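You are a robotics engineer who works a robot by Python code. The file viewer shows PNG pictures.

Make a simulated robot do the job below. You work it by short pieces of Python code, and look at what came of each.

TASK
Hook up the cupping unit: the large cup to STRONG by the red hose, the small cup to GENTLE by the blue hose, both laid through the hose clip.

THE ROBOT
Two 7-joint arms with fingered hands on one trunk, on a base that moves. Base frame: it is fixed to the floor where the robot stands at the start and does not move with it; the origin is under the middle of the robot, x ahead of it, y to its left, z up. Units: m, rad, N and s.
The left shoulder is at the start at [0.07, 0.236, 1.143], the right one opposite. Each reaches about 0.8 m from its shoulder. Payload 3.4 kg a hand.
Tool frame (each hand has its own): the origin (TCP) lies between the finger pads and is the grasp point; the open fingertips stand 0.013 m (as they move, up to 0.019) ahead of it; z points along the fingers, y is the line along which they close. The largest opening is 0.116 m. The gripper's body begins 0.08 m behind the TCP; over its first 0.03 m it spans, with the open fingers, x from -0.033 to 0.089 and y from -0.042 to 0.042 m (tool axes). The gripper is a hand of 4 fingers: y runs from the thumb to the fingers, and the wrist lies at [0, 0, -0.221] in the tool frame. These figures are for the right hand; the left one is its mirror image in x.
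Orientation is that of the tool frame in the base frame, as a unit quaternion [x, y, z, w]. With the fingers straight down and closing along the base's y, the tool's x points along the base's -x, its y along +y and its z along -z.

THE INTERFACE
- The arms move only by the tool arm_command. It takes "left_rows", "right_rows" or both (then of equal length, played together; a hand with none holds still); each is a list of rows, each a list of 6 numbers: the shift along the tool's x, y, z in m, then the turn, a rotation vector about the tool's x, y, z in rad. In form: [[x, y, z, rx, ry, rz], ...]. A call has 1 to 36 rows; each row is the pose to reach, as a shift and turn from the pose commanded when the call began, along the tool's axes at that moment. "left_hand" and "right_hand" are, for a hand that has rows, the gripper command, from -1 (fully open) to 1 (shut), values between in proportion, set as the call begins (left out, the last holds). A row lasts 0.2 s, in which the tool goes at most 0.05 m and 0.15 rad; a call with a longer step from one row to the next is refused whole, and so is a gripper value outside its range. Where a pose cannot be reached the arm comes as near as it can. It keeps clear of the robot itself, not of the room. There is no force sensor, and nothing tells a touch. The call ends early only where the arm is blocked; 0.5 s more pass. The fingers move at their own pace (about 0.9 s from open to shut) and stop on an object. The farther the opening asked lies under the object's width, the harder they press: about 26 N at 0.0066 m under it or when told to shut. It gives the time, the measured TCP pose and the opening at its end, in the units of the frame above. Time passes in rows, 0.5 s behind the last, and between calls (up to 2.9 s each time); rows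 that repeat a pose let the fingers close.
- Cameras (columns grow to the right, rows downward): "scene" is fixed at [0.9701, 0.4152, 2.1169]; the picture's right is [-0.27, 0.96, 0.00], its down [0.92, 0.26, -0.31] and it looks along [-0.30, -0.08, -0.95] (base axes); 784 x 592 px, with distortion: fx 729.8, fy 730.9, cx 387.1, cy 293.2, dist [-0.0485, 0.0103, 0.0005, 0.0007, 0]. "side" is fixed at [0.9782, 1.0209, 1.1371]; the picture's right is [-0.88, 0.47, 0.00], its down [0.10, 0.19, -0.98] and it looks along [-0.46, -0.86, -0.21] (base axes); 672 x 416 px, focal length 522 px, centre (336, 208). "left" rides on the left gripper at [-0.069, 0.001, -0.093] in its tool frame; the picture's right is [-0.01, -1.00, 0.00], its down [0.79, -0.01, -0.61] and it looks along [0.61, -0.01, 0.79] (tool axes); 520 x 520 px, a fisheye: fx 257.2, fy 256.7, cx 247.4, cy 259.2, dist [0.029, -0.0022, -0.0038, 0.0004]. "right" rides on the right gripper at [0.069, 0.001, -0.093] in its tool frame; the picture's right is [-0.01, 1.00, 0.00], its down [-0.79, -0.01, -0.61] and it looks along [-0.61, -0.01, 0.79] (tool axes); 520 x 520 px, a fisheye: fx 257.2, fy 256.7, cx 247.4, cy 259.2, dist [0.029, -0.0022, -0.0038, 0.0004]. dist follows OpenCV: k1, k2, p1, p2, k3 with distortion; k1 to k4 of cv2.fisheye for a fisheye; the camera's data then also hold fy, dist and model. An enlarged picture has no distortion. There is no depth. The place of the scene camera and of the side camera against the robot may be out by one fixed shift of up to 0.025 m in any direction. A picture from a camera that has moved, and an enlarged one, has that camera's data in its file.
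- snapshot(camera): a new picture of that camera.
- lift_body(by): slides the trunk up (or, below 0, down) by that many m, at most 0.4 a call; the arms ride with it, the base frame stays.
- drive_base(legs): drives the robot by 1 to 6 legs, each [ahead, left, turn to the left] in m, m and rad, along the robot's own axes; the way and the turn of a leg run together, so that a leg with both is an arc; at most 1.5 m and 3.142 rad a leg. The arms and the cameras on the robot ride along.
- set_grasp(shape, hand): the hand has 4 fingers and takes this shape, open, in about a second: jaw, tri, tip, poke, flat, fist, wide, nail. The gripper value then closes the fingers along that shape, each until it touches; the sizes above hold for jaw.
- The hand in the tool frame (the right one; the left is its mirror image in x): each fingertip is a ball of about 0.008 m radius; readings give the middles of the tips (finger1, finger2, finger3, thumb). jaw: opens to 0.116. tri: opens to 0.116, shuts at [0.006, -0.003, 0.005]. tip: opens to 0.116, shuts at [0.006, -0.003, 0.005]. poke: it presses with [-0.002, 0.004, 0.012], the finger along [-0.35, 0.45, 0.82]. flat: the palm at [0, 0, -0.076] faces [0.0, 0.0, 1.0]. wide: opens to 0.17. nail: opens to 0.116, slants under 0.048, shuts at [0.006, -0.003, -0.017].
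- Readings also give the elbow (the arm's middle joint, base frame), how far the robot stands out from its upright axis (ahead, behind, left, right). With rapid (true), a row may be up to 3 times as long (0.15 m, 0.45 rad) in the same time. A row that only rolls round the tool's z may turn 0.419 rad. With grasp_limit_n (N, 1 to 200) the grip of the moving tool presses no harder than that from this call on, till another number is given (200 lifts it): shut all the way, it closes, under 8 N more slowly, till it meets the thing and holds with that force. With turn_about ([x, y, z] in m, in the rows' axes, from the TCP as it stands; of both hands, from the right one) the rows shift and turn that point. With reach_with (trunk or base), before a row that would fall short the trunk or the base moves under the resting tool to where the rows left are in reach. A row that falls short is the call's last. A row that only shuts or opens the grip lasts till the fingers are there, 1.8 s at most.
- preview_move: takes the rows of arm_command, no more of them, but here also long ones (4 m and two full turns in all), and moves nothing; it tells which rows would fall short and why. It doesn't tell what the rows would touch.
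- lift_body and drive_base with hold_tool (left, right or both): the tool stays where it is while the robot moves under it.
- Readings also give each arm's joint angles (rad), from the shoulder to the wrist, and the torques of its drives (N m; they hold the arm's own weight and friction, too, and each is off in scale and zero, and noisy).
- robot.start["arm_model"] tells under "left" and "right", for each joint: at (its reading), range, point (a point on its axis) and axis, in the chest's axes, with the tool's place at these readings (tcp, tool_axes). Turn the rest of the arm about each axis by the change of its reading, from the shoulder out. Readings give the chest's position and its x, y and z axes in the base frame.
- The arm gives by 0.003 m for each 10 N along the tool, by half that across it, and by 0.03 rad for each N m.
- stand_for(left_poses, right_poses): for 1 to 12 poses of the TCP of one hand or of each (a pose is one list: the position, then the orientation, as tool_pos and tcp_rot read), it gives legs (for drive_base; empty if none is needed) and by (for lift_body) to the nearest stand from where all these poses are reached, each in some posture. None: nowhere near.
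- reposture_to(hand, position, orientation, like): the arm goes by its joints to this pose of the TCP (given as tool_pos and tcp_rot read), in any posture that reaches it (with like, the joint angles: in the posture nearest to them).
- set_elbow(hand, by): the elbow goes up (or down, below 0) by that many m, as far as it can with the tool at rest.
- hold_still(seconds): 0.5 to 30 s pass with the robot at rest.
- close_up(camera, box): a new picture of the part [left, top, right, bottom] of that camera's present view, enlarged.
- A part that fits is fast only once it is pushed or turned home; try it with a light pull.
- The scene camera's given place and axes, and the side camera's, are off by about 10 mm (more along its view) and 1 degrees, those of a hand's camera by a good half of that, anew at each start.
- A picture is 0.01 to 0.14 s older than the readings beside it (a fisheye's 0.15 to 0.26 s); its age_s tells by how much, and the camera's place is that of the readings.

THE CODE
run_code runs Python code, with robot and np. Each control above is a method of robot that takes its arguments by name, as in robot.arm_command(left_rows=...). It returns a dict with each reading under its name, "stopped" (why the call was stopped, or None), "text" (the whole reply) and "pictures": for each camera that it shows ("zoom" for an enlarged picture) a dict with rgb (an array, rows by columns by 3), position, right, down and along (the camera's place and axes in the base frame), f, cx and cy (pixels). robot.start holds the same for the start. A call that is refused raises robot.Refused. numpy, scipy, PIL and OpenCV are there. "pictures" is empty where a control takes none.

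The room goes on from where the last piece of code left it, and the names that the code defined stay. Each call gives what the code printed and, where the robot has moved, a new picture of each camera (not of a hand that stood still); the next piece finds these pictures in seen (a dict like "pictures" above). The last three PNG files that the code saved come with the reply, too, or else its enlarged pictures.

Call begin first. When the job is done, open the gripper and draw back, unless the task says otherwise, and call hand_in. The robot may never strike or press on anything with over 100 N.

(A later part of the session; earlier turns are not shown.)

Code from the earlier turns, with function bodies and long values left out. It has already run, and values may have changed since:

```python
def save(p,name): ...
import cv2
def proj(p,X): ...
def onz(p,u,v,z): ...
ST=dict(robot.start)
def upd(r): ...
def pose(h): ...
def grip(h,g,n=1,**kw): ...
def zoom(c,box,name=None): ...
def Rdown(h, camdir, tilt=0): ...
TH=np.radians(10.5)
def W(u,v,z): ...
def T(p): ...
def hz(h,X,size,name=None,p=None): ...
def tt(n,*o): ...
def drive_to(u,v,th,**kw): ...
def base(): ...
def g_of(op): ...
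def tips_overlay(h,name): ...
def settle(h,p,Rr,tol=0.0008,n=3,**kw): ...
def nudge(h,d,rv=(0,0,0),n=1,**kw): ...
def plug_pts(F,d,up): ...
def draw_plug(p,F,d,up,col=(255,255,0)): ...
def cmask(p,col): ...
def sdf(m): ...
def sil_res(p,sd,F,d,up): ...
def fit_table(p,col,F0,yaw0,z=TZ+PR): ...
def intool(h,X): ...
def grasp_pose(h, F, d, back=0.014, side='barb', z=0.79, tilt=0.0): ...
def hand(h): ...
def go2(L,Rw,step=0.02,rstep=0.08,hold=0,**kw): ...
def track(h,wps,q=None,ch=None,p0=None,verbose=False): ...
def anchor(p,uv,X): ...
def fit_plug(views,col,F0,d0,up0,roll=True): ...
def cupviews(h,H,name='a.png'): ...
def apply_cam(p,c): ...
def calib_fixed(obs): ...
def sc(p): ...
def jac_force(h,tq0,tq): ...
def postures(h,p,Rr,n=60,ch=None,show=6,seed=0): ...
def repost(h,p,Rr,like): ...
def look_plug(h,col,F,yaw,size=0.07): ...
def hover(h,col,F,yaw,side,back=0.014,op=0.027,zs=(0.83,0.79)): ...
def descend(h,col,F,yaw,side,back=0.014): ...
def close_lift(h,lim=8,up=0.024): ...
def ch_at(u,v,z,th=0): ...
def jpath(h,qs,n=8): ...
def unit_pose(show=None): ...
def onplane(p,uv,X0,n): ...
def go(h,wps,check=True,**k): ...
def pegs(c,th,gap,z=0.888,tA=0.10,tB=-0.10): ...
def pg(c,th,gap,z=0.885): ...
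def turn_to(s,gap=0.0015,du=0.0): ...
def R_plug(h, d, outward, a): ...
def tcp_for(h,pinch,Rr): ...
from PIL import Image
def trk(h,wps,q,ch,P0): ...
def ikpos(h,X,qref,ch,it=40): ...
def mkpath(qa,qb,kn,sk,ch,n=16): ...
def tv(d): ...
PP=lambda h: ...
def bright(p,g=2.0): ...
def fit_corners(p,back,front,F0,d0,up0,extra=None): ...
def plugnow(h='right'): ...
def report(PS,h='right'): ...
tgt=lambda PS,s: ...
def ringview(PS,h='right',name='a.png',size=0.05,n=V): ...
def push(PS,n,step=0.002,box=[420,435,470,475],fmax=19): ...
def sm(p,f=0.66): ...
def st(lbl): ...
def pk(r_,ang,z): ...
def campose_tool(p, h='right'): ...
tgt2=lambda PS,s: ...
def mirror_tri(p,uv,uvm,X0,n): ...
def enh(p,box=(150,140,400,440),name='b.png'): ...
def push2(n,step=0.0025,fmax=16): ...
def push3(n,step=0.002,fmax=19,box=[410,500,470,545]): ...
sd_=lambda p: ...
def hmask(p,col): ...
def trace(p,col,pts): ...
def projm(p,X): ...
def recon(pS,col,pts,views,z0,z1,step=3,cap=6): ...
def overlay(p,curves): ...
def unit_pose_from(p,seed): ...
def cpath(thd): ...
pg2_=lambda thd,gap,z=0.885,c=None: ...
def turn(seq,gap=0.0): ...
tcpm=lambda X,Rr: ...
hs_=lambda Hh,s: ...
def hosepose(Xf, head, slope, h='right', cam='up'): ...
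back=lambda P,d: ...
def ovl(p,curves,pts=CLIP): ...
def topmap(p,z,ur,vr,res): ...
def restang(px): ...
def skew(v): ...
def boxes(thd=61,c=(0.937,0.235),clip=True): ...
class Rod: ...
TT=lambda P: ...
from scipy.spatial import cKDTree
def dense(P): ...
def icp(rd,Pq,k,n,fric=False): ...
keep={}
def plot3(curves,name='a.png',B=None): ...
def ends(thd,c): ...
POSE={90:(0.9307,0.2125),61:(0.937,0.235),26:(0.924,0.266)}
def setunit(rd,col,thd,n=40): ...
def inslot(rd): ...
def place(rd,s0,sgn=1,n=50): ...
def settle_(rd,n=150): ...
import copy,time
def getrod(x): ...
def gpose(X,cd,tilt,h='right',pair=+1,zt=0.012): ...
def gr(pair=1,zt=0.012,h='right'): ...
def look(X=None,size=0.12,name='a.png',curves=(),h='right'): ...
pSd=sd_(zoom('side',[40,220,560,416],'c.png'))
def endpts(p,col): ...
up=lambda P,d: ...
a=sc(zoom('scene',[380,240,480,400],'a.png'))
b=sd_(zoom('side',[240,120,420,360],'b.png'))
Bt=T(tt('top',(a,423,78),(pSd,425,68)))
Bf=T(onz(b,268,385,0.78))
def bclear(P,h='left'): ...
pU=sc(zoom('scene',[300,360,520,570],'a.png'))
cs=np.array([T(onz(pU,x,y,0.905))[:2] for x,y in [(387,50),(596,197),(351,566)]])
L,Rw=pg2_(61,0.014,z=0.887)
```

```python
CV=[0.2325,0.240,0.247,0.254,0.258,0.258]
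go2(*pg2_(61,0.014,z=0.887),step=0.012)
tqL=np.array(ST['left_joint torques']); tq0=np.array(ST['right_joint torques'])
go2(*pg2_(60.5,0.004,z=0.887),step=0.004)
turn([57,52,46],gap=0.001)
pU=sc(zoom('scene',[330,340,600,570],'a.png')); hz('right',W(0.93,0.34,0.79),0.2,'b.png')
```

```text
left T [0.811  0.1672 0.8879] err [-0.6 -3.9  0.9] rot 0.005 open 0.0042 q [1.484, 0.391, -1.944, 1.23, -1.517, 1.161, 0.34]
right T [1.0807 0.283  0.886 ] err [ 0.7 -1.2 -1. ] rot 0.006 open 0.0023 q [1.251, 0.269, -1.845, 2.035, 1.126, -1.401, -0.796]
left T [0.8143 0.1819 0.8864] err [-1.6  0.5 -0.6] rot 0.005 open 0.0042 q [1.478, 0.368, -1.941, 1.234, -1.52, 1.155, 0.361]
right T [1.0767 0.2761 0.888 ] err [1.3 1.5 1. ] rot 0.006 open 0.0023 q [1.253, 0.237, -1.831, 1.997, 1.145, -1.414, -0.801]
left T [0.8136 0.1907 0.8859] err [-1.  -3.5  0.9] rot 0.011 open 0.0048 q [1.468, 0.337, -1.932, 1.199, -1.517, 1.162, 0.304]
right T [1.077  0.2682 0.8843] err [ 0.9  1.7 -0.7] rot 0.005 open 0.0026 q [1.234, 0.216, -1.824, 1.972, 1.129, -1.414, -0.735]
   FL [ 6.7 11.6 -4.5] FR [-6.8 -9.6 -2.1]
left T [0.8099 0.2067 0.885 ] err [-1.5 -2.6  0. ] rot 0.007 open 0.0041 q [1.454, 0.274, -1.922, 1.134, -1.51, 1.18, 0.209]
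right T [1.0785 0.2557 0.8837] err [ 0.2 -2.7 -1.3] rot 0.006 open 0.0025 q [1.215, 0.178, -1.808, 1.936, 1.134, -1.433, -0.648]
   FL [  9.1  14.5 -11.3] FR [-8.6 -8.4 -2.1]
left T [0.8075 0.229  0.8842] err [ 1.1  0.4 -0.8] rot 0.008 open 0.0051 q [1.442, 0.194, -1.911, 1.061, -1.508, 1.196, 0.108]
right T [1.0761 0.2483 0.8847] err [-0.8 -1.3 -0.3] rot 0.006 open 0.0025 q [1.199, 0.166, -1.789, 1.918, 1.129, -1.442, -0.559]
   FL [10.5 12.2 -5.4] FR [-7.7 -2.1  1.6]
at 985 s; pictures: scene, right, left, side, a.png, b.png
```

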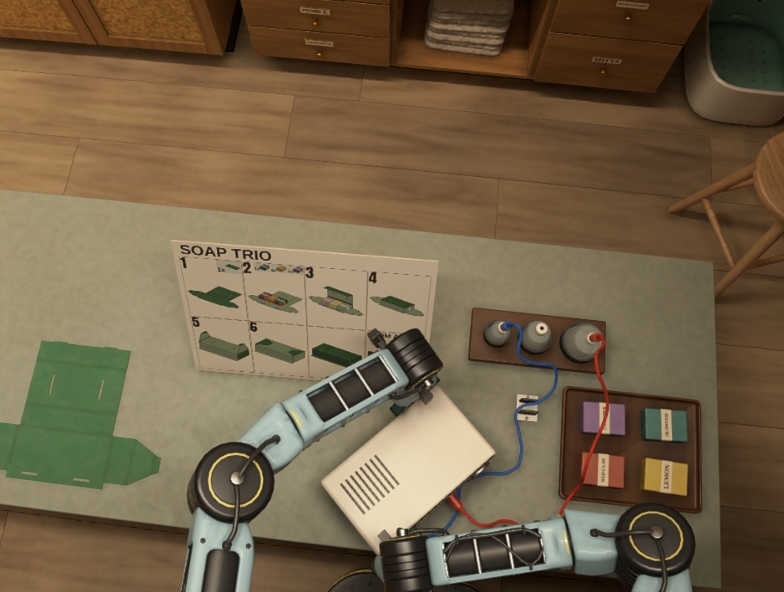

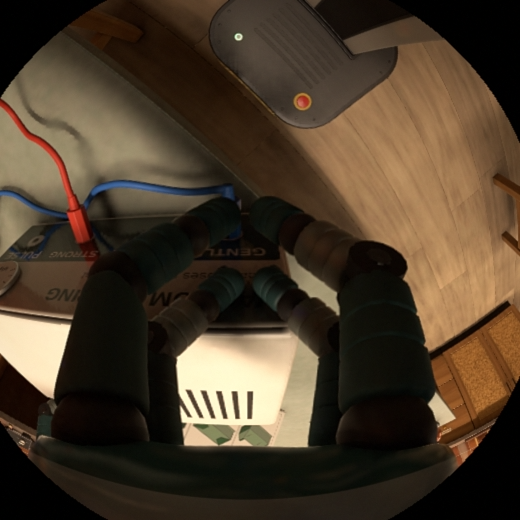

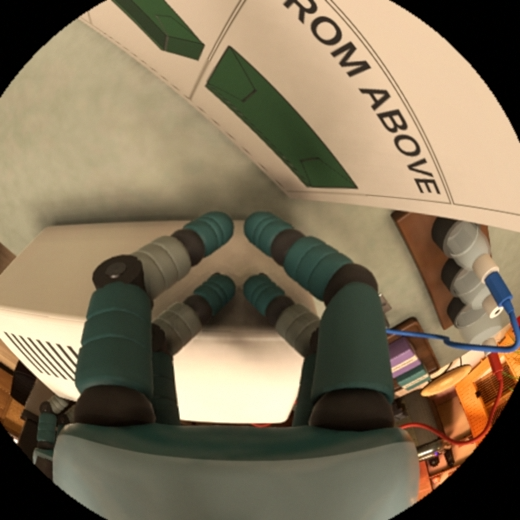

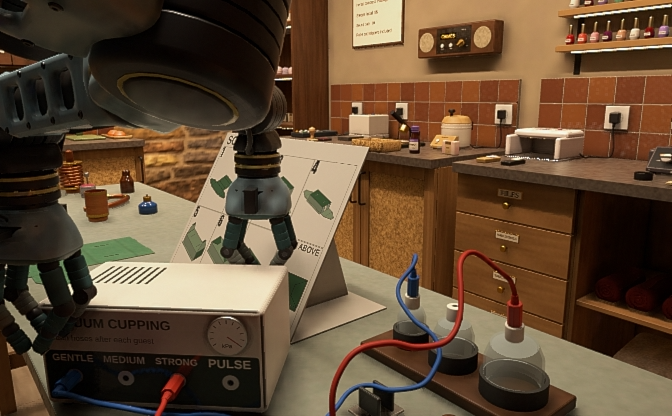

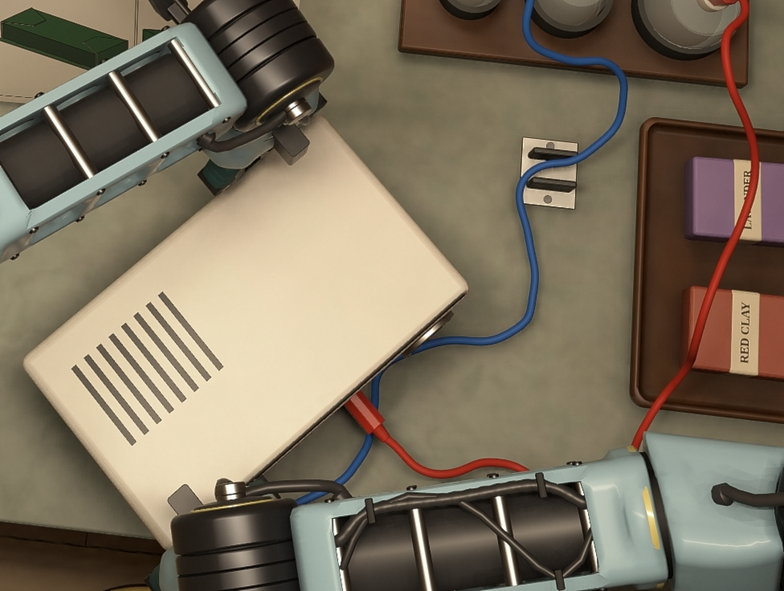

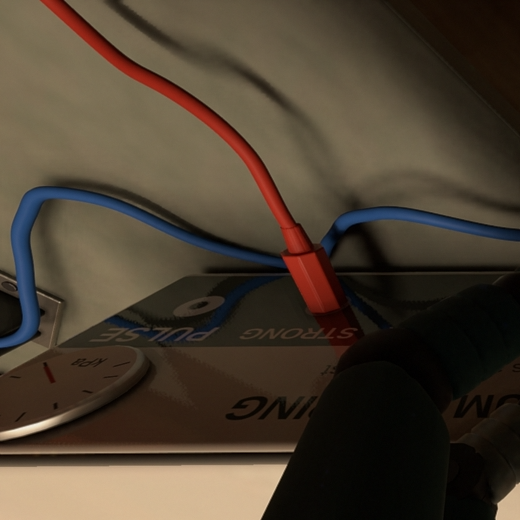

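```python
turn([40,35],gap=0.001)
pU=sc(zoom('scene',[330,290,640,570],'a.png'))
turn([30,26],gap=0.001)
pU=sc(zoom('scene',[330,290,640,570],'b.png'));  hz('right',W(0.95,0.36,0.79),0.2,'c.png')
```

```text
left T [0.8003 0.2471 0.885 ] err [0.5 0.5 0. ] rot 0.007 open 0.004 q [1.424, 0.119, -1.901, 0.965, -1.503, 1.204, -0.01]
right T [1.0723 0.2398 0.8866] err [1.2 0.7 1.6] rot 0.007 open 0.0029 q [1.185, 0.131, -1.77, 1.869, 1.129, -1.463, -0.469]
   FL [ 6.2 11.8 -6.5] FR [-8.2 -2.4  1.8]
left T [0.7969 0.262  0.8837] err [ 1.9  0.7 -1.3] rot 0.004 open 0.0048 q [1.403, 0.049, -1.885, 0.859, -1.489, 1.22, -0.138]
right T [1.0657 0.2301 0.885 ] err [ 1.2 -0.2  0. ] rot 0.009 open 0.0028 q [1.171, 0.108, -1.752, 1.824, 1.121, -1.457, -0.41]
   FL [ 5.1 10.4 -3.3] FR [-8.6 -3.1 -0.3]
left T [0.7895 0.2778 0.8848] err [ 0.1  3.  -0.2] rot 0.004 open 0.0042 q [1.384, -0.033, -1.871, 0.73, -1.48, 1.232, -0.269]
right T [1.0556 0.2213 0.8855] err [0.4 1.  0.5] rot 0.007 open 0.0027 q [1.162, 0.073, -1.733, 1.756, 1.126, -1.47, -0.358]
   FL [3.1 5.1 0.6] FR [-11.3  -2.7   0.7]
left T [0.7871 0.2864 0.8847] err [ 1.4  1.  -0.3] rot 0.006 open 0.0047 q [1.368, -0.101, -1.864, 0.623, -1.475, 1.25, -0.374]
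right T [1.047  0.2124 0.8864] err [-0.  -0.2  1.4] rot 0.008 open 0.0025 q [1.155, 0.037, -1.714, 1.689, 1.14, -1.48, -0.328]
   FL [3.8 3.6 0.7] FR [-12.8  -2.7   0.5]
at 990 s; pictures: scene, right, left, side, a.png, b.png, c.png
```

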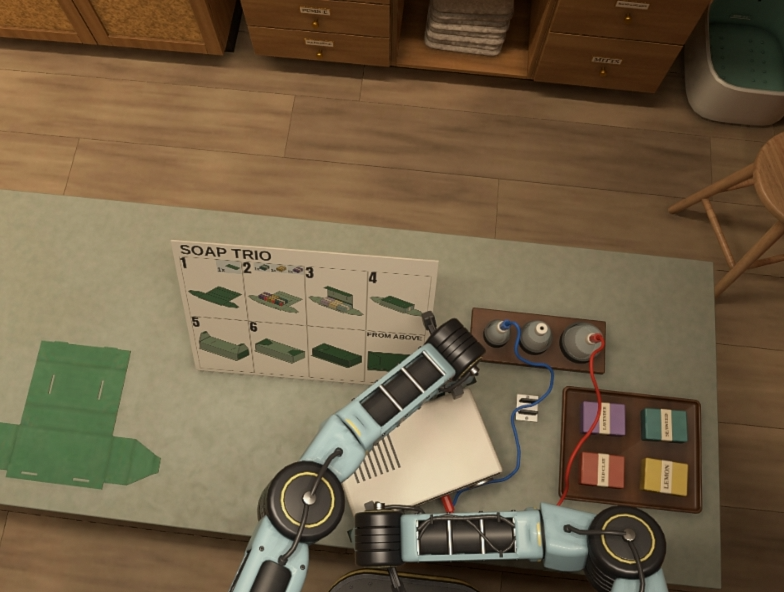

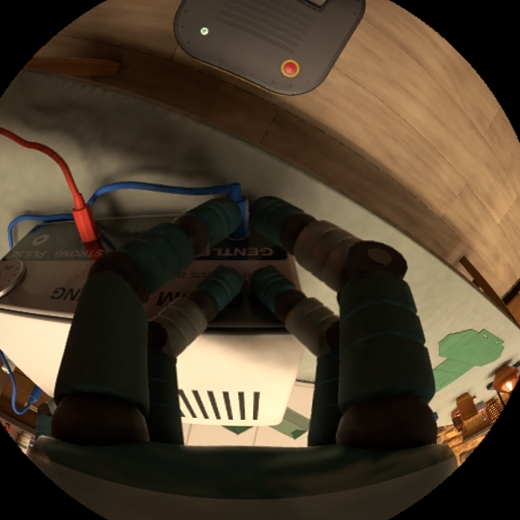

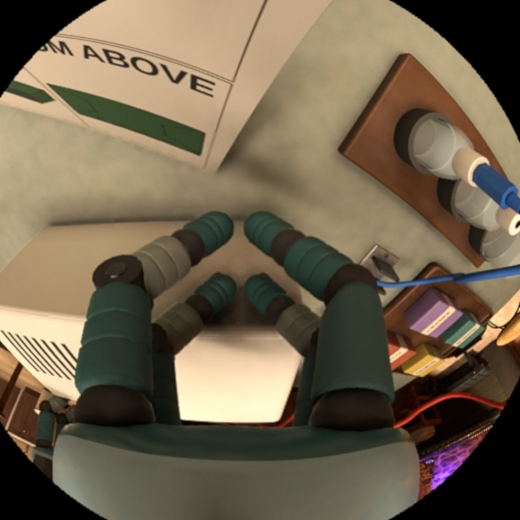

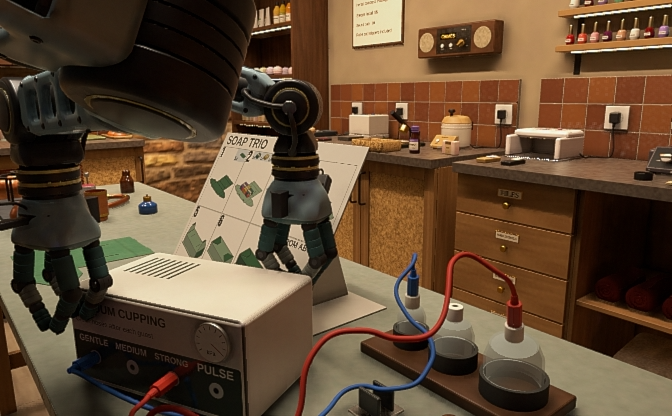

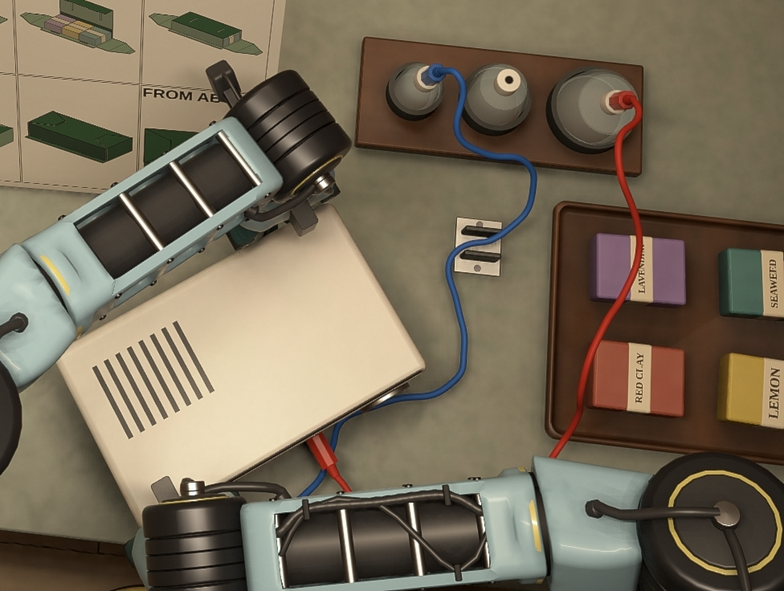

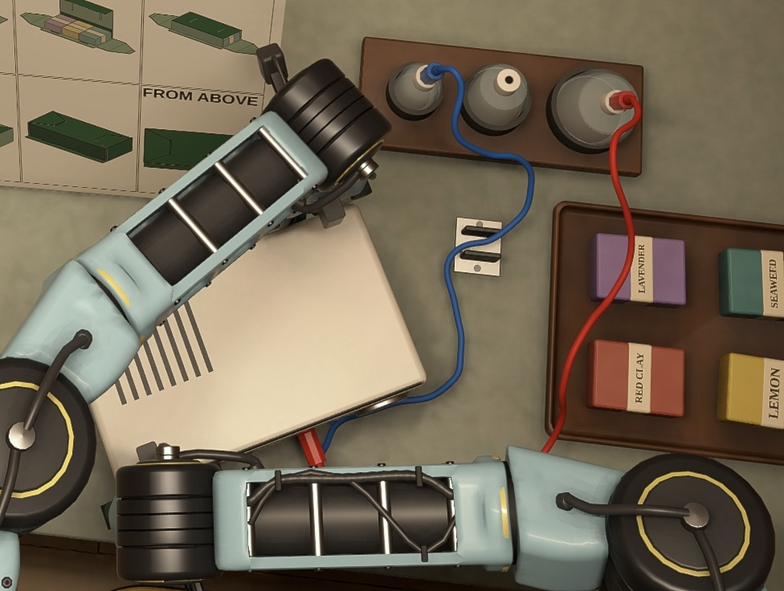

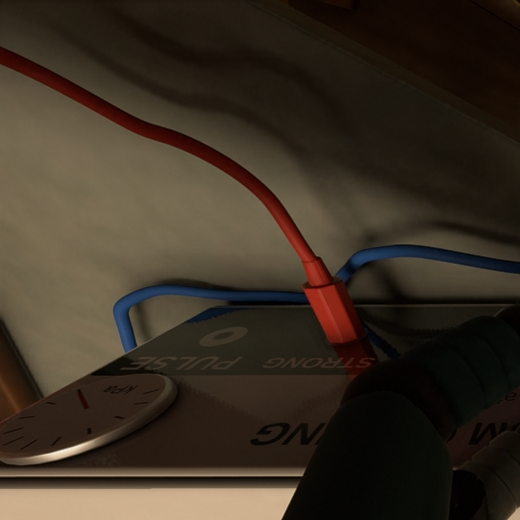

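```python
go2(*pg2_(26,0.010,z=0.887),step=0.004) if False else None
L,Rw=pg2_(26,0.001); nn=W(np.cos(np.radians(26)),np.sin(np.radians(26)),0)
L2=(L[0]-0.005*nn+[0,0,0.004],L[1]); R2=(Rw[0]+0.010*nn,Rw[1]); print(bclear(L2))
go2(L2,R2,step=0.004)
go2(up(L2,0.05),up(R2,0.05),step=0.012)
go2((W(0.85,0.24,0.99),L2[1]),(W(1.08,0.30,0.99),R2[1]),step=0.025)
go('left',[(W(0.95,0.03,1.0),Rdown('left',TH+np.radians(60),0))])
go('right',[(W(1.12,0.50,0.99),Rdown('right',TH+np.radians(180),0))])
pU=sc(zoom('scene',[300,360,520,570],'a.png')); print(unit_pose_from(pU,(400,250)))
pS=sc(zoom('scene',[400,290,720,560],'b.png')); pSd=sd_(zoom('side',[40,220,560,416],'c.png'))
```

```text
{'cam': np.float64(0.014), 'knuck': np.float64(0.075), 'tips': np.float64(0.031), 'wrist': np.float64(0.072)}
left T [0.7812 0.2854 0.8904] err [-0.   2.2  1.4] rot 0.006 open 0.0046 q [1.375, -0.094, -1.855, 0.618, -1.466, 1.251, -0.389]
right T [1.0521 0.2167 0.8833] err [-3.9 -0.3 -1.7] rot 0.008 open 0.0025 q [1.148, 0.052, -1.721, 1.726, 1.126, -1.484, -0.293]
left T [0.7818 0.2817 0.9383] err [ 0.6 -1.5 -0.7] rot 0.006 open 0.0046 q [1.48, -0.016, -1.833, 0.78, -1.452, 1.325, -0.319]
right T [1.0538 0.2205 0.9347] err [-2.2  3.5 -0.3] rot 0.007 open 0.0025 q [1.223, 0.079, -1.644, 1.831, 1.21, -1.559, -0.264]
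left T [0.8484 0.2415 0.9912] err [-1.6  1.5  1.2] rot 0.002 open 0.0046 q [1.625, 0.344, -1.826, 1.442, -1.489, 1.344, -0.033]
right T [1.0796 0.2965 0.9887] err [-0.4 -3.5 -1.3] rot 0.004 open 0.0025 q [1.272, 0.34, -1.574, 2.197, 1.281, -1.653, -0.18]
left at T [0.9498 0.0295 0.9971] err [-0.2 -0.5 -2.9] rot err 0.007 open 0.0046 q [1.756, 1.196, -1.953, 2.103, -1.616, 1.353, 0.377]
Traceback (most recent call last):
  File "code220", line 8, in <module>
    go('right',[(W(1.12,0.50,0.99),Rdown('right',TH+np.radians(180),0))])
    ~~^^^^^^^^^^^^^^^^^^^^^^^^^^^^^^^^^^^^^^^^^^^^^^^^^^^^^^^^^^^^^^^^^^^
  File "code89", line 7, in go
    if 'every row is in reach' not in t: raise RuntimeError(t.split('\n')[0])
                                         ^^^^^^^^^^^^^^^^^^^^^^^^^^^^^^^^^^^^
RuntimeError: right hand would fall short: row 2, 3 (row 2: joint 4 at its end (1 is at the shoulder); short by 0.04 m and 0.087 rad; the last pose is in reach with the trunk moved by 0.15 m; with reach_with the robot looks for a place from which the rows are in reach)
at 997 s; pictures: scene, right, left, side
```

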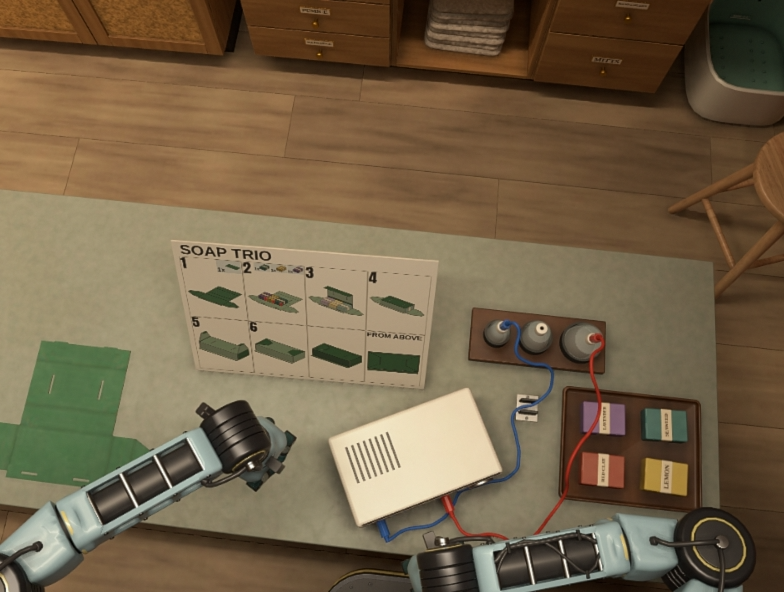

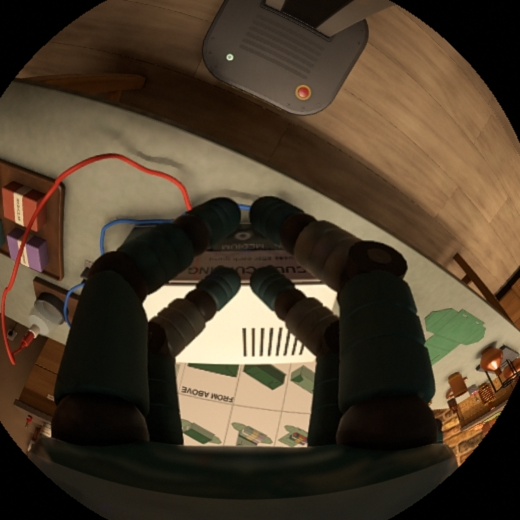

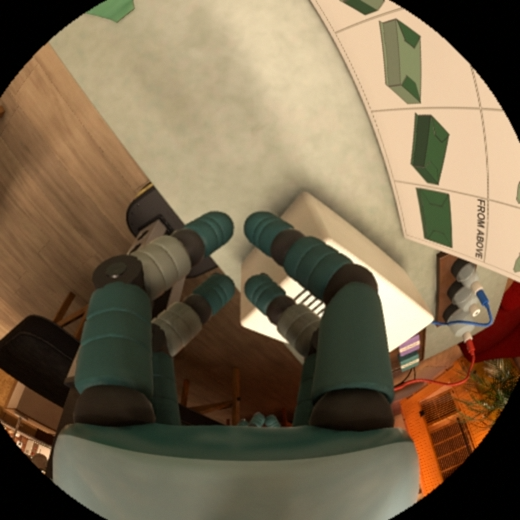

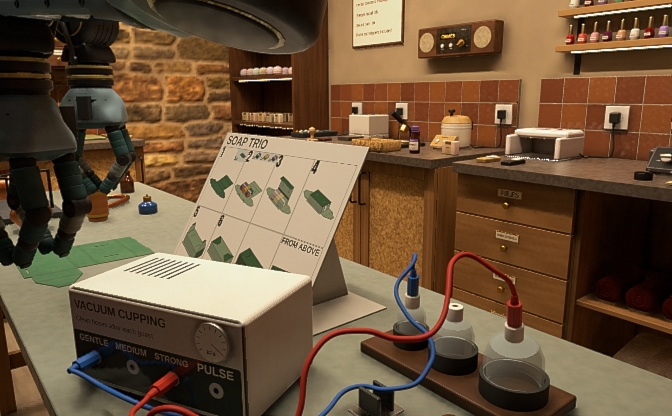

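```python
pU=sc(zoom('scene',[300,360,520,570],'a.png')); print(unit_pose_from(pU,(400,250)))
p0=sc(robot.start['pictures']['scene']); Image.fromarray(np.asarray(p0['rgb'])[280:580,300:720]).resize((840,600),Image.LANCZOS).save('b.png')
pS=sc(zoom('scene',[400,290,720,560],'c.png')); pSd=sd_(zoom('side',[40,220,560,416]))
try: print('start',unit_pose_from(p0,(430,470)))
except Exception as e: print(e)
```

```text
((916.3321533203125, 248.753173828125), (146.93814086914062, 245.26370239257812), 25.87881851196289)
start ((936.29833984375, 240.24542236328125), (248.02789306640625, 146.51513671875), 89.7495346069336)
at 997 s; pictures: a.png, b.png, c.png
```

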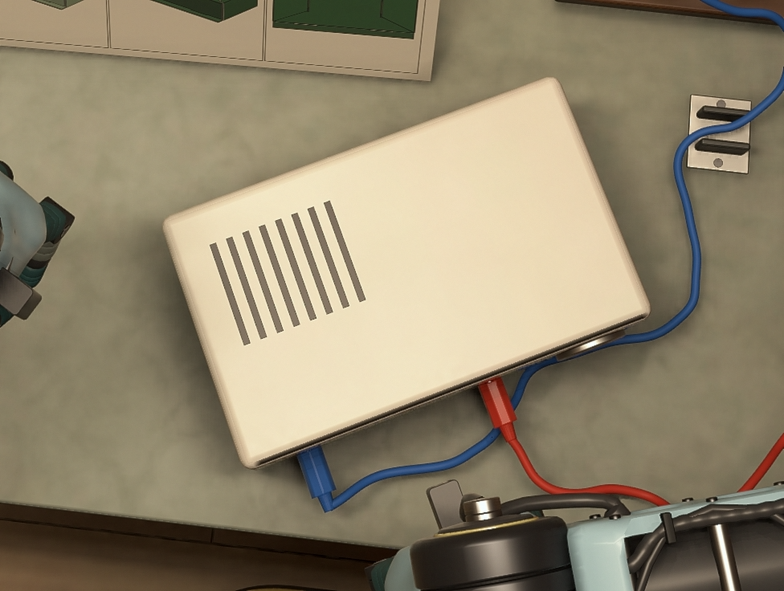

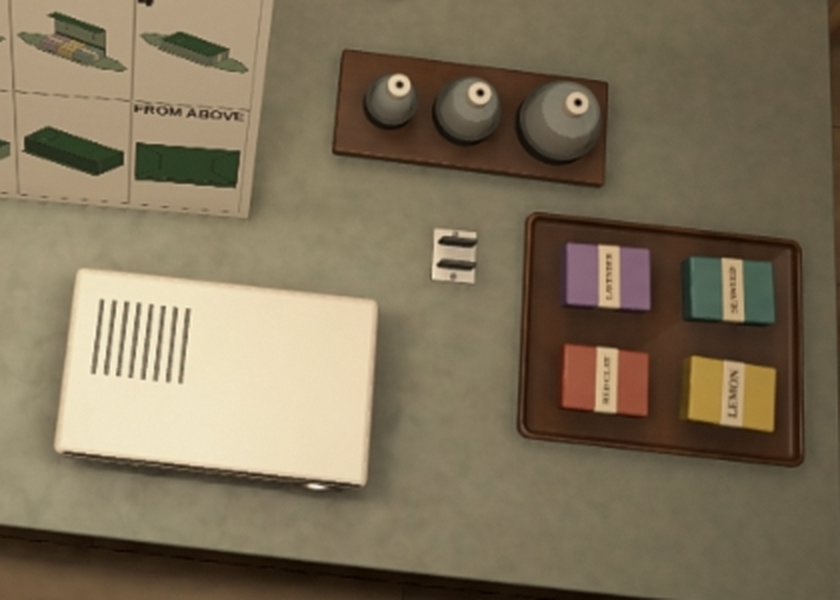

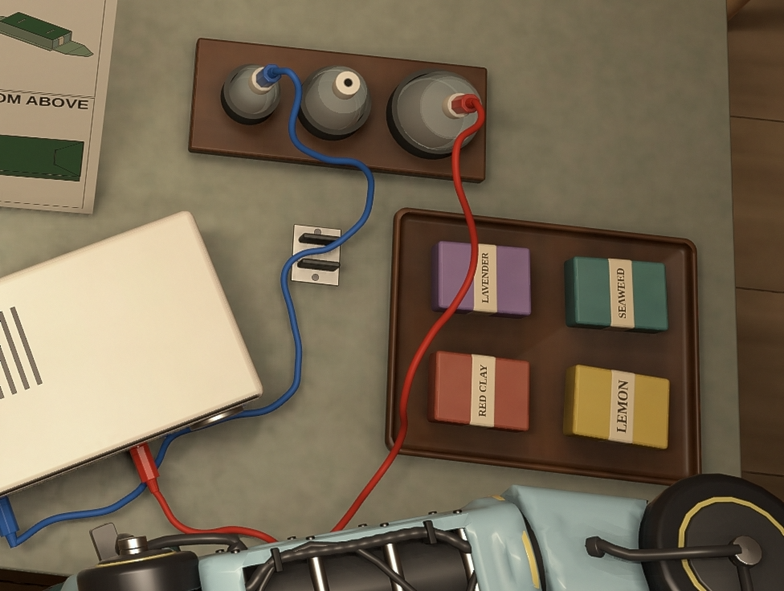

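```python
pSa=pS; pSda=pSd
go('right',[(W(1.0,0.38,1.0),Rdown('right',TH+np.radians(180),0)),(W(0.88,0.45,0.98),Rdown('right',TH+np.radians(170),0))])
upd(robot.set_grasp(shape='poke',hand='right')); grip('right',1.0,grasp_limit_n=6) if False else None; hand('right')
v1=hz('right',W(0.80,0.45,0.80),0.14); save(ovl(v1,[]),'a.png'); v1w=hz('right',W(0.80,0.45,0.83),0.32); save(v1w,'b.png')
pSd2=sd_(zoom('side',[300,280,520,416],'c.png'))
```

```text
right at T [0.8821 0.4494 0.9828] err [ 2.1 -0.6  2.8] rot err 0.004 open 0.0025 q [1.29, 0.731, -1.44, 1.763, 1.353, -1.55, -0.38]
right T [0.8821 0.4491 0.9827] open 0.0 tips [[18.9, 11.8, -16.7], [-18.7, 11.4, -19.9], [-19.4, -12.2, -19.0], [2.3, 3.5, 4.7]] tq [12.59, 0.64, 6.43, 0.82, 0.06, 0.0, -0.09]
at 1001 s; pictures: scene, right, side, a.png, b.png, c.png
```

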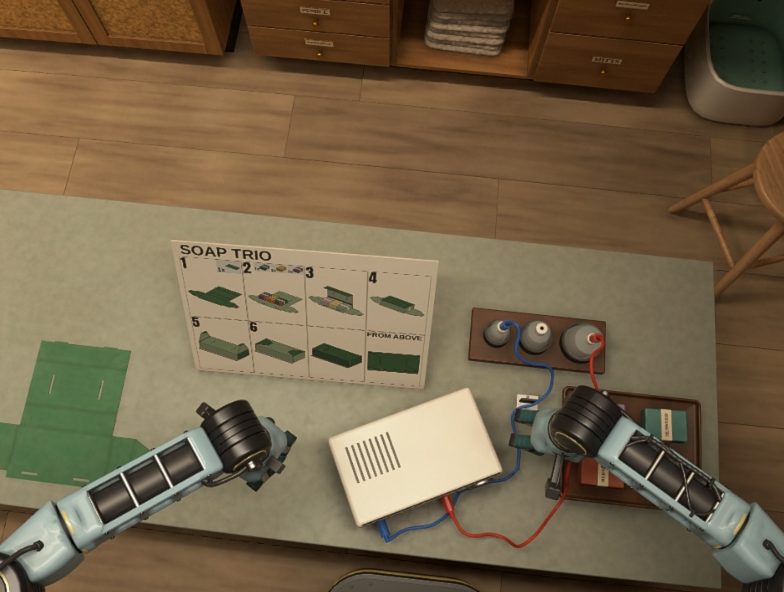

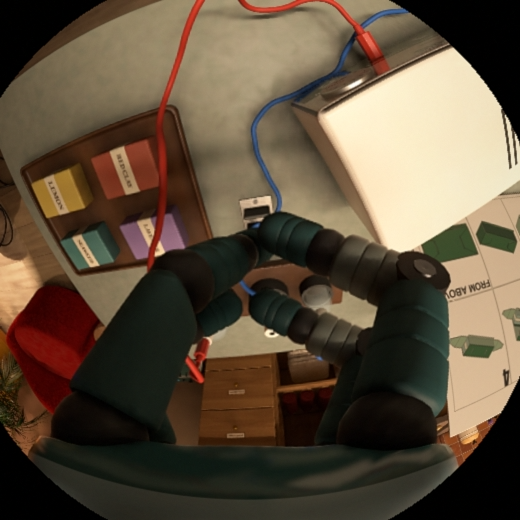

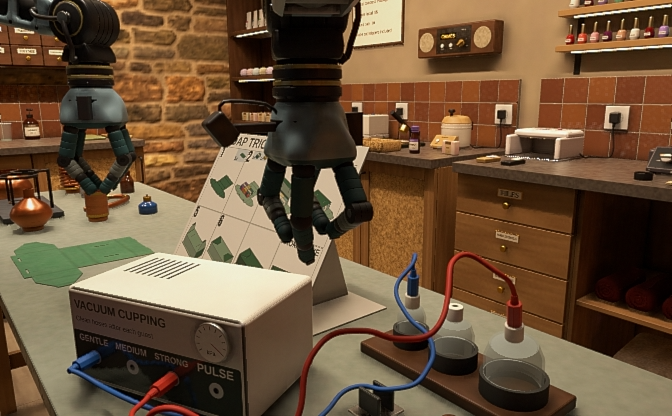

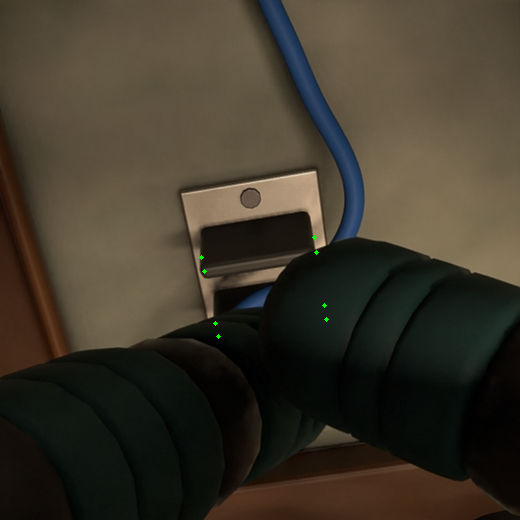

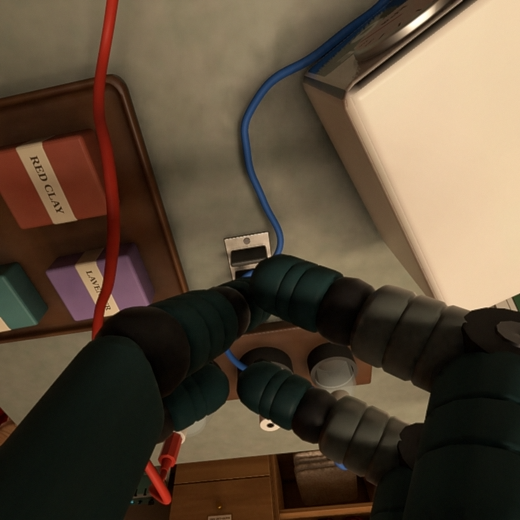

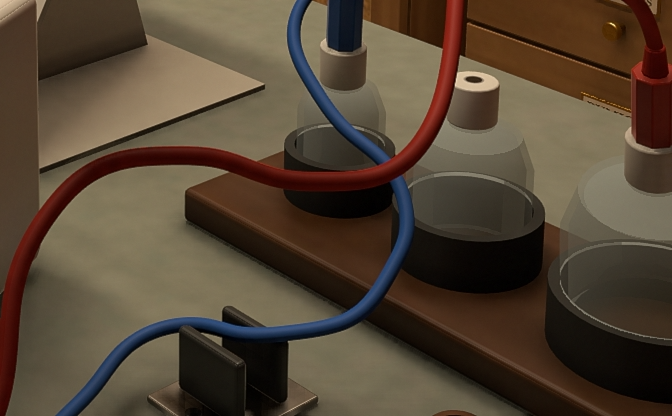

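```python
pS2=sc(zoom('scene',[400,290,720,560]))
HB=recon(pSa,'blue',[(272,72),(296,110),(372,185),(300,255),(295,380),(240,413)],[pSd2,pSda,v1w,v1],0.90,0.783)
for i in range(0,len(HB),2): print(i//2,T(HB[i]))
save(ovl(pSd2,[HB]),'a.png'); save(ovl(v1w,[HB]),'b.png')
```

```text
0 [0.6784 0.3887 0.9085]
1 [0.6804 0.3911 0.918 ]
2 [0.683  0.3972 0.9252]
3 [0.6902 0.4027 0.9292]
4 [0.6981 0.4052 0.9267]
5 [0.7042 0.4059 0.919 ]
6 [0.712  0.4051 0.9127]
7 [0.7193 0.4049 0.9061]
8 [0.7262 0.4071 0.8994]
9 [0.7313 0.4125 0.8928]
10 [0.7346 0.4202 0.8875]
11 [0.7363 0.4286 0.8822]
12 [0.7373 0.4372 0.8773]
13 [0.7367 0.4458 0.8723]
14 [0.7358 0.4552 0.8689]
15 [0.7354 0.4629 0.8629]
16 [0.7354 0.4687 0.8548]
17 [0.7375 0.4747 0.8471]
18 [0.7438 0.4798 0.8415]
19 [0.7515 0.4815 0.8355]
20 [0.7594 0.4818 0.8293]
21 [0.7682 0.4803 0.8249]
22 [0.7764 0.4759 0.8215]
23 [0.7836 0.4695 0.819 ]
24 [0.7904 0.4624 0.817 ]
25 [0.7961 0.4544 0.8153]
26 [0.8006 0.4455 0.8149]
27 [0.803  0.436  0.8128]
28 [0.8071 0.4277 0.8093]
29 [0.8138 0.4217 0.8052]
30 [0.8227 0.4195 0.8014]
31 [0.8315 0.4208 0.7969]
32 [0.8408 0.4241 0.7953]
33 [0.8502 0.4273 0.7943]
34 [0.8578 0.4303 0.7895]
35 [0.8646 0.4332 0.7833]
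36 [0.8742 0.4357 0.783 ]
37 [0.8842 0.4367 0.783 ]
38 [0.8941 0.4371 0.783 ]
39 [0.9035 0.4359 0.7857]
40 [0.9108 0.4332 0.7919]
41 [0.9178 0.4281 0.7968]
42 [0.9246 0.4213 0.7994]
43 [0.9306 0.4135 0.7988]
44 [0.9343 0.4048 0.7956]
45 [0.9361 0.3965 0.7903]
at 1001 s; pictures: a.png, b.png
```

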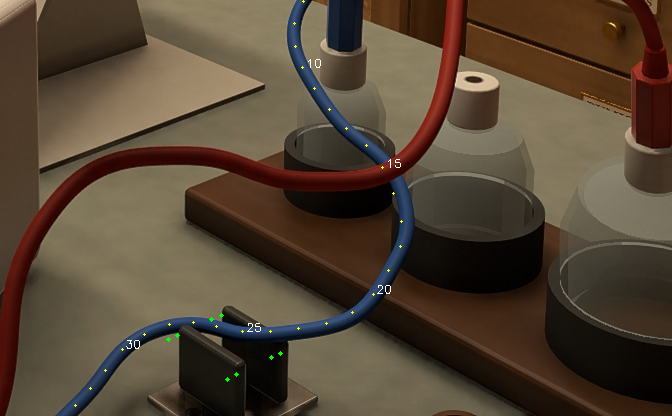

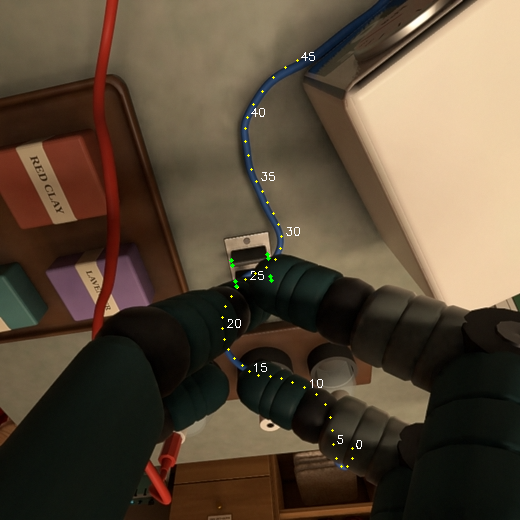

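```python
POSE[26]=(0.9163,0.2488)
HBt=np.array([T(x) for x in HB]); HBt[:,2]-=0.003*np.clip((0.86-HBt[:,2])/0.04,0,1)*(HBt[:,2]>0.787)
def icp_part(rd,Pq,k,n,smax):
    D=dense(Pq); tr=cKDTree(D); kk=np.where((rd.sp<smax),k,0.)
    for i in range(n): d,j=tr.query(rd.P); rd.step((kk,D[j]),fric=False)
    return np.sqrt((tr.query(rd.P)[0][rd.sp<smax]**2).mean())
def rms(rd,Pq,smax):
    tr=cKDTree(dense(Pq)); return np.sqrt((tr.query(rd.P)[0][rd.sp<smax]**2).mean())
def zat(rd,v=0.4506):
    P=dense(rd.X); m=(abs(P[:,0]-0.8)<0.03); i=np.where(m)[0][np.argmin(abs(P[m,1]-v))]; return round(i/20,1),np.round(P[i],3)
fitb={}
for kr in (0.02,0.3,2.0):
    for w in (600,900,1400):
        rd=copy.deepcopy(keep['blue',kr,w]); setunit(rd,'blue',26); e1=icp_part(rd,HBt,2e4,25,0.44); e2=icp_part(rd,HBt,2e3,25,0.44); rd.anc=None; settle_(rd,100); fitb[kr,w]=rd
        print(kr,w,round(e1*1e3,1),round(e2*1e3,1),'free rms',round(rms(rd,HBt,0.44)*1e3,1),zat(rd),inslot(rd))
plot3([(HBt,(0,0,0),2)]+[(fitb[k].X,c,1) for k,c in(((0.3,900),(255,0,0)),((0.3,600),(0,160,0)),((2.0,900),(0,0,255)),((0.02,600),(200,0,200)))],'a.png',B=boxes(26,POSE[26]))
```

```text
0.02 600 5.3 12.3 free rms 29.4 (np.float64(23.0), array([0.801, 0.451, 0.792])) s 21-25 v 0.466-0.435 z 0.795-0.789
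0.02 900 5.3 12.8 free rms 30.5 (np.float64(23.0), array([0.8  , 0.451, 0.788])) s 21-25 v 0.466-0.435 z 0.791-0.787
0.02 1400 5.7 13.8 free rms 31.3 (np.float64(23.0), array([0.8  , 0.451, 0.787])) s 21-25 v 0.465-0.436 z 0.789-0.786
0.3 600 4.5 10.6 free rms 15.8 (np.float64(23.7), array([0.804, 0.45 , 0.807])) s 22-25 v 0.466-0.435 z 0.812-0.802
0.3 900 4.5 11.1 free rms 15.0 (np.float64(23.7), array([0.804, 0.45 , 0.805])) s 22-25 v 0.466-0.435 z 0.809-0.801
0.3 1400 4.6 11.8 free rms 17.9 (np.float64(23.4), array([0.802, 0.451, 0.793])) s 22-25 v 0.466-0.436 z 0.796-0.790
2.0 600 9.0 8.5 free rms 44.6 (np.float64(17.8), array([0.807, 0.439, 0.89 ])) s 17-18 v 0.435-0.439 z 0.894-0.889
2.0 900 4.7 8.8 free rms 19.9 (np.float64(23.0), array([0.804, 0.451, 0.82 ])) s 21-25 v 0.466-0.435 z 0.836-0.807
2.0 1400 3.9 9.1 free rms 17.2 (np.float64(22.8), array([0.803, 0.451, 0.816])) s 21-25 v 0.466-0.435 z 0.830-0.806
at 1001 s; pictures: a.png
```

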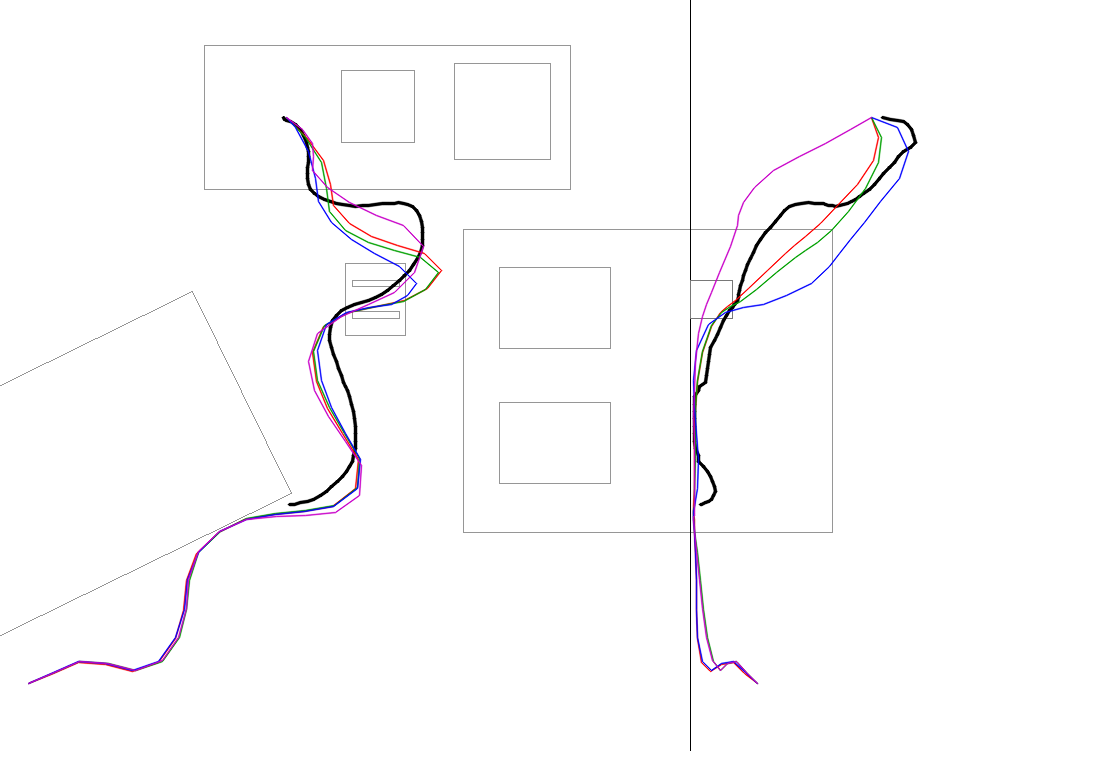

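```python
PK=np.array([0.0025,0.0033,0.005])
def kpose(X,cd,tilt=0.0):
    Rr=Rdown('right',TH+np.radians(cd),tilt); return np.array(X)-Rr.apply(PK),Rr
def kb(): p,Rr=pose('right'); return p+Rr.apply(PK)
def look(X=None,size=0.12,name='a.png',curves=(),mark=None):
    X=W(0.795,0.46,0.805) if X is None else X
    p=hz('right',X,size); q=ovl(p,list(curves))
    if mark is not None: u,v=proj(p,mark); cv2.circle(q['rgb'],(int(u),int(v)),3,(255,0,255),-1)
    save(q,name); return p
def sidez(name='b.png',box=(330,330,470,416)): 
    p=sd_(zoom('side',list(box))); save(bright(p) if False else p,name); return p
go('right',[kpose(W(0.80,0.46,0.93),125,0.05),kpose(W(0.772,0.474,0.875),110,0.05)])
go('right',[kpose(W(0.769,0.475,0.845),110,0.05)],step=0.01); print(T(kb()))
p=look(curves=[HB],mark=kb()); ps=sidez()
```

```text
right at T [0.7739 0.4784 0.8804] err [-0.4  1.1  0.3] rot err 0.007 open 0.0 q [1.159, 0.396, -1.4, 0.99, 1.197, -1.382, 0.257]
right at T [0.7737 0.4802 0.8511] err [2.3 1.9 1. ] rot err 0.006 open 0.0 q [1.134, 0.342, -1.442, 0.873, 1.218, -1.299, 0.211]
[0.7713 0.4769 0.846 ]
at 1005 s; pictures: scene, right, side, a.png, b.png
```

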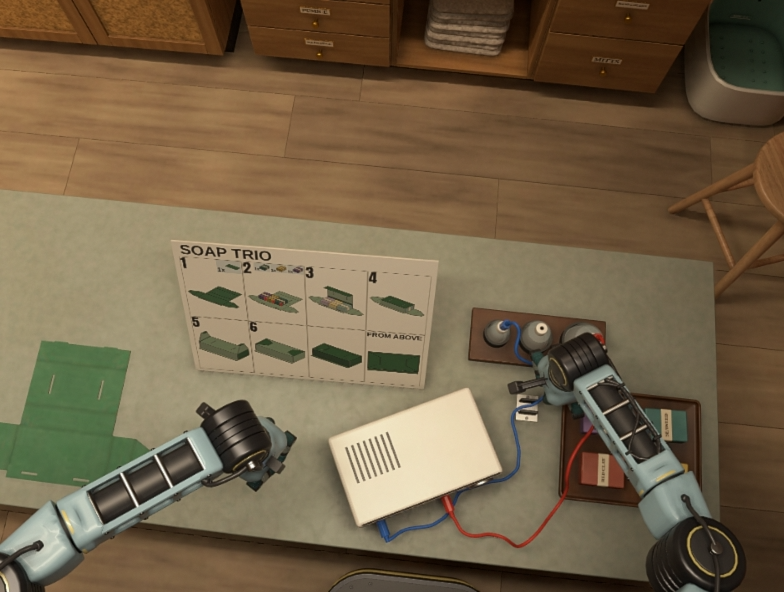

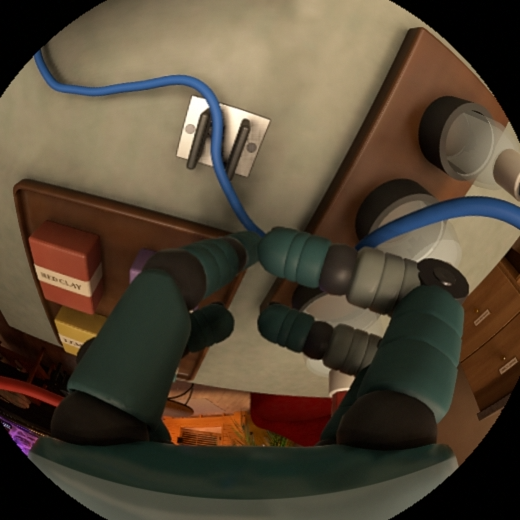

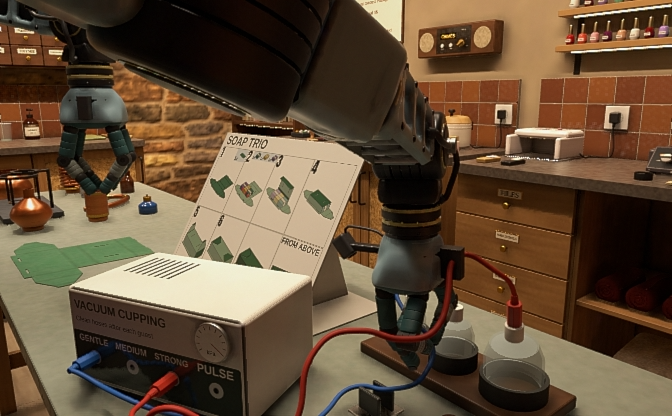

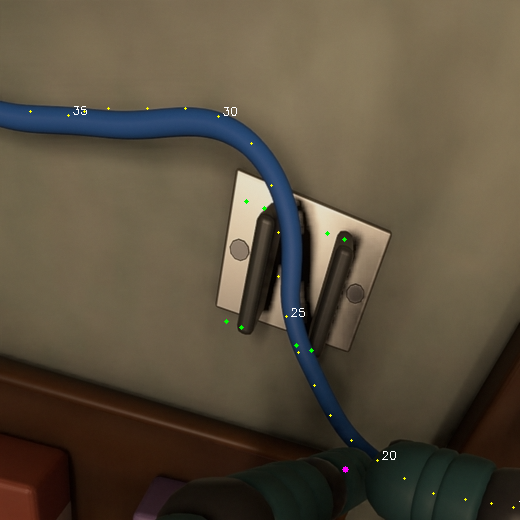

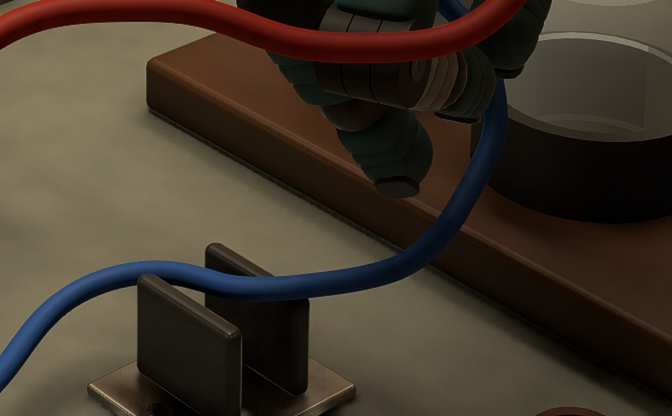

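```python
go('right',[kpose(W(0.769,0.476,0.830),110,0.05),kpose(W(0.777,0.483,0.819),110,0.05)],step=0.004); print(T(kb()))
ps=sidez('a.png')
go('right',[kpose(W(0.779,0.484,0.798),110,0.05)],step=0.004); print(T(kb())); hand('right')
p=look(name='b.png',mark=kb()); ps=sidez('c.png')
```

```text
right at T [0.7793 0.4851 0.8219] err [-0.1 -1.1 -2.2] rot err 0.008 open 0.0 q [1.084, 0.339, -1.445, 0.841, 1.197, -1.237, 0.188]
[0.7769 0.4818 0.8168]
right at T [0.7816 0.4881 0.8035] err [0.3 0.9 0.4] rot err 0.005 open 0.0 q [1.061, 0.297, -1.445, 0.757, 1.19, -1.21, 0.155]
[0.7793 0.4849 0.7984]
right T [0.7816 0.4881 0.8035] open 0.0 tips [[19.1, 12.9, -21.0], [-18.3, 12.6, -20.8], [-18.8, -12.3, -21.2], [2.5, -0.7, 4.9]] tq [13.93, 0.54, 3.62, 0.95, -0.01, -0.19, -0.08]
at 1010 s; pictures: scene, right, side, a.png, b.png, c.png
```

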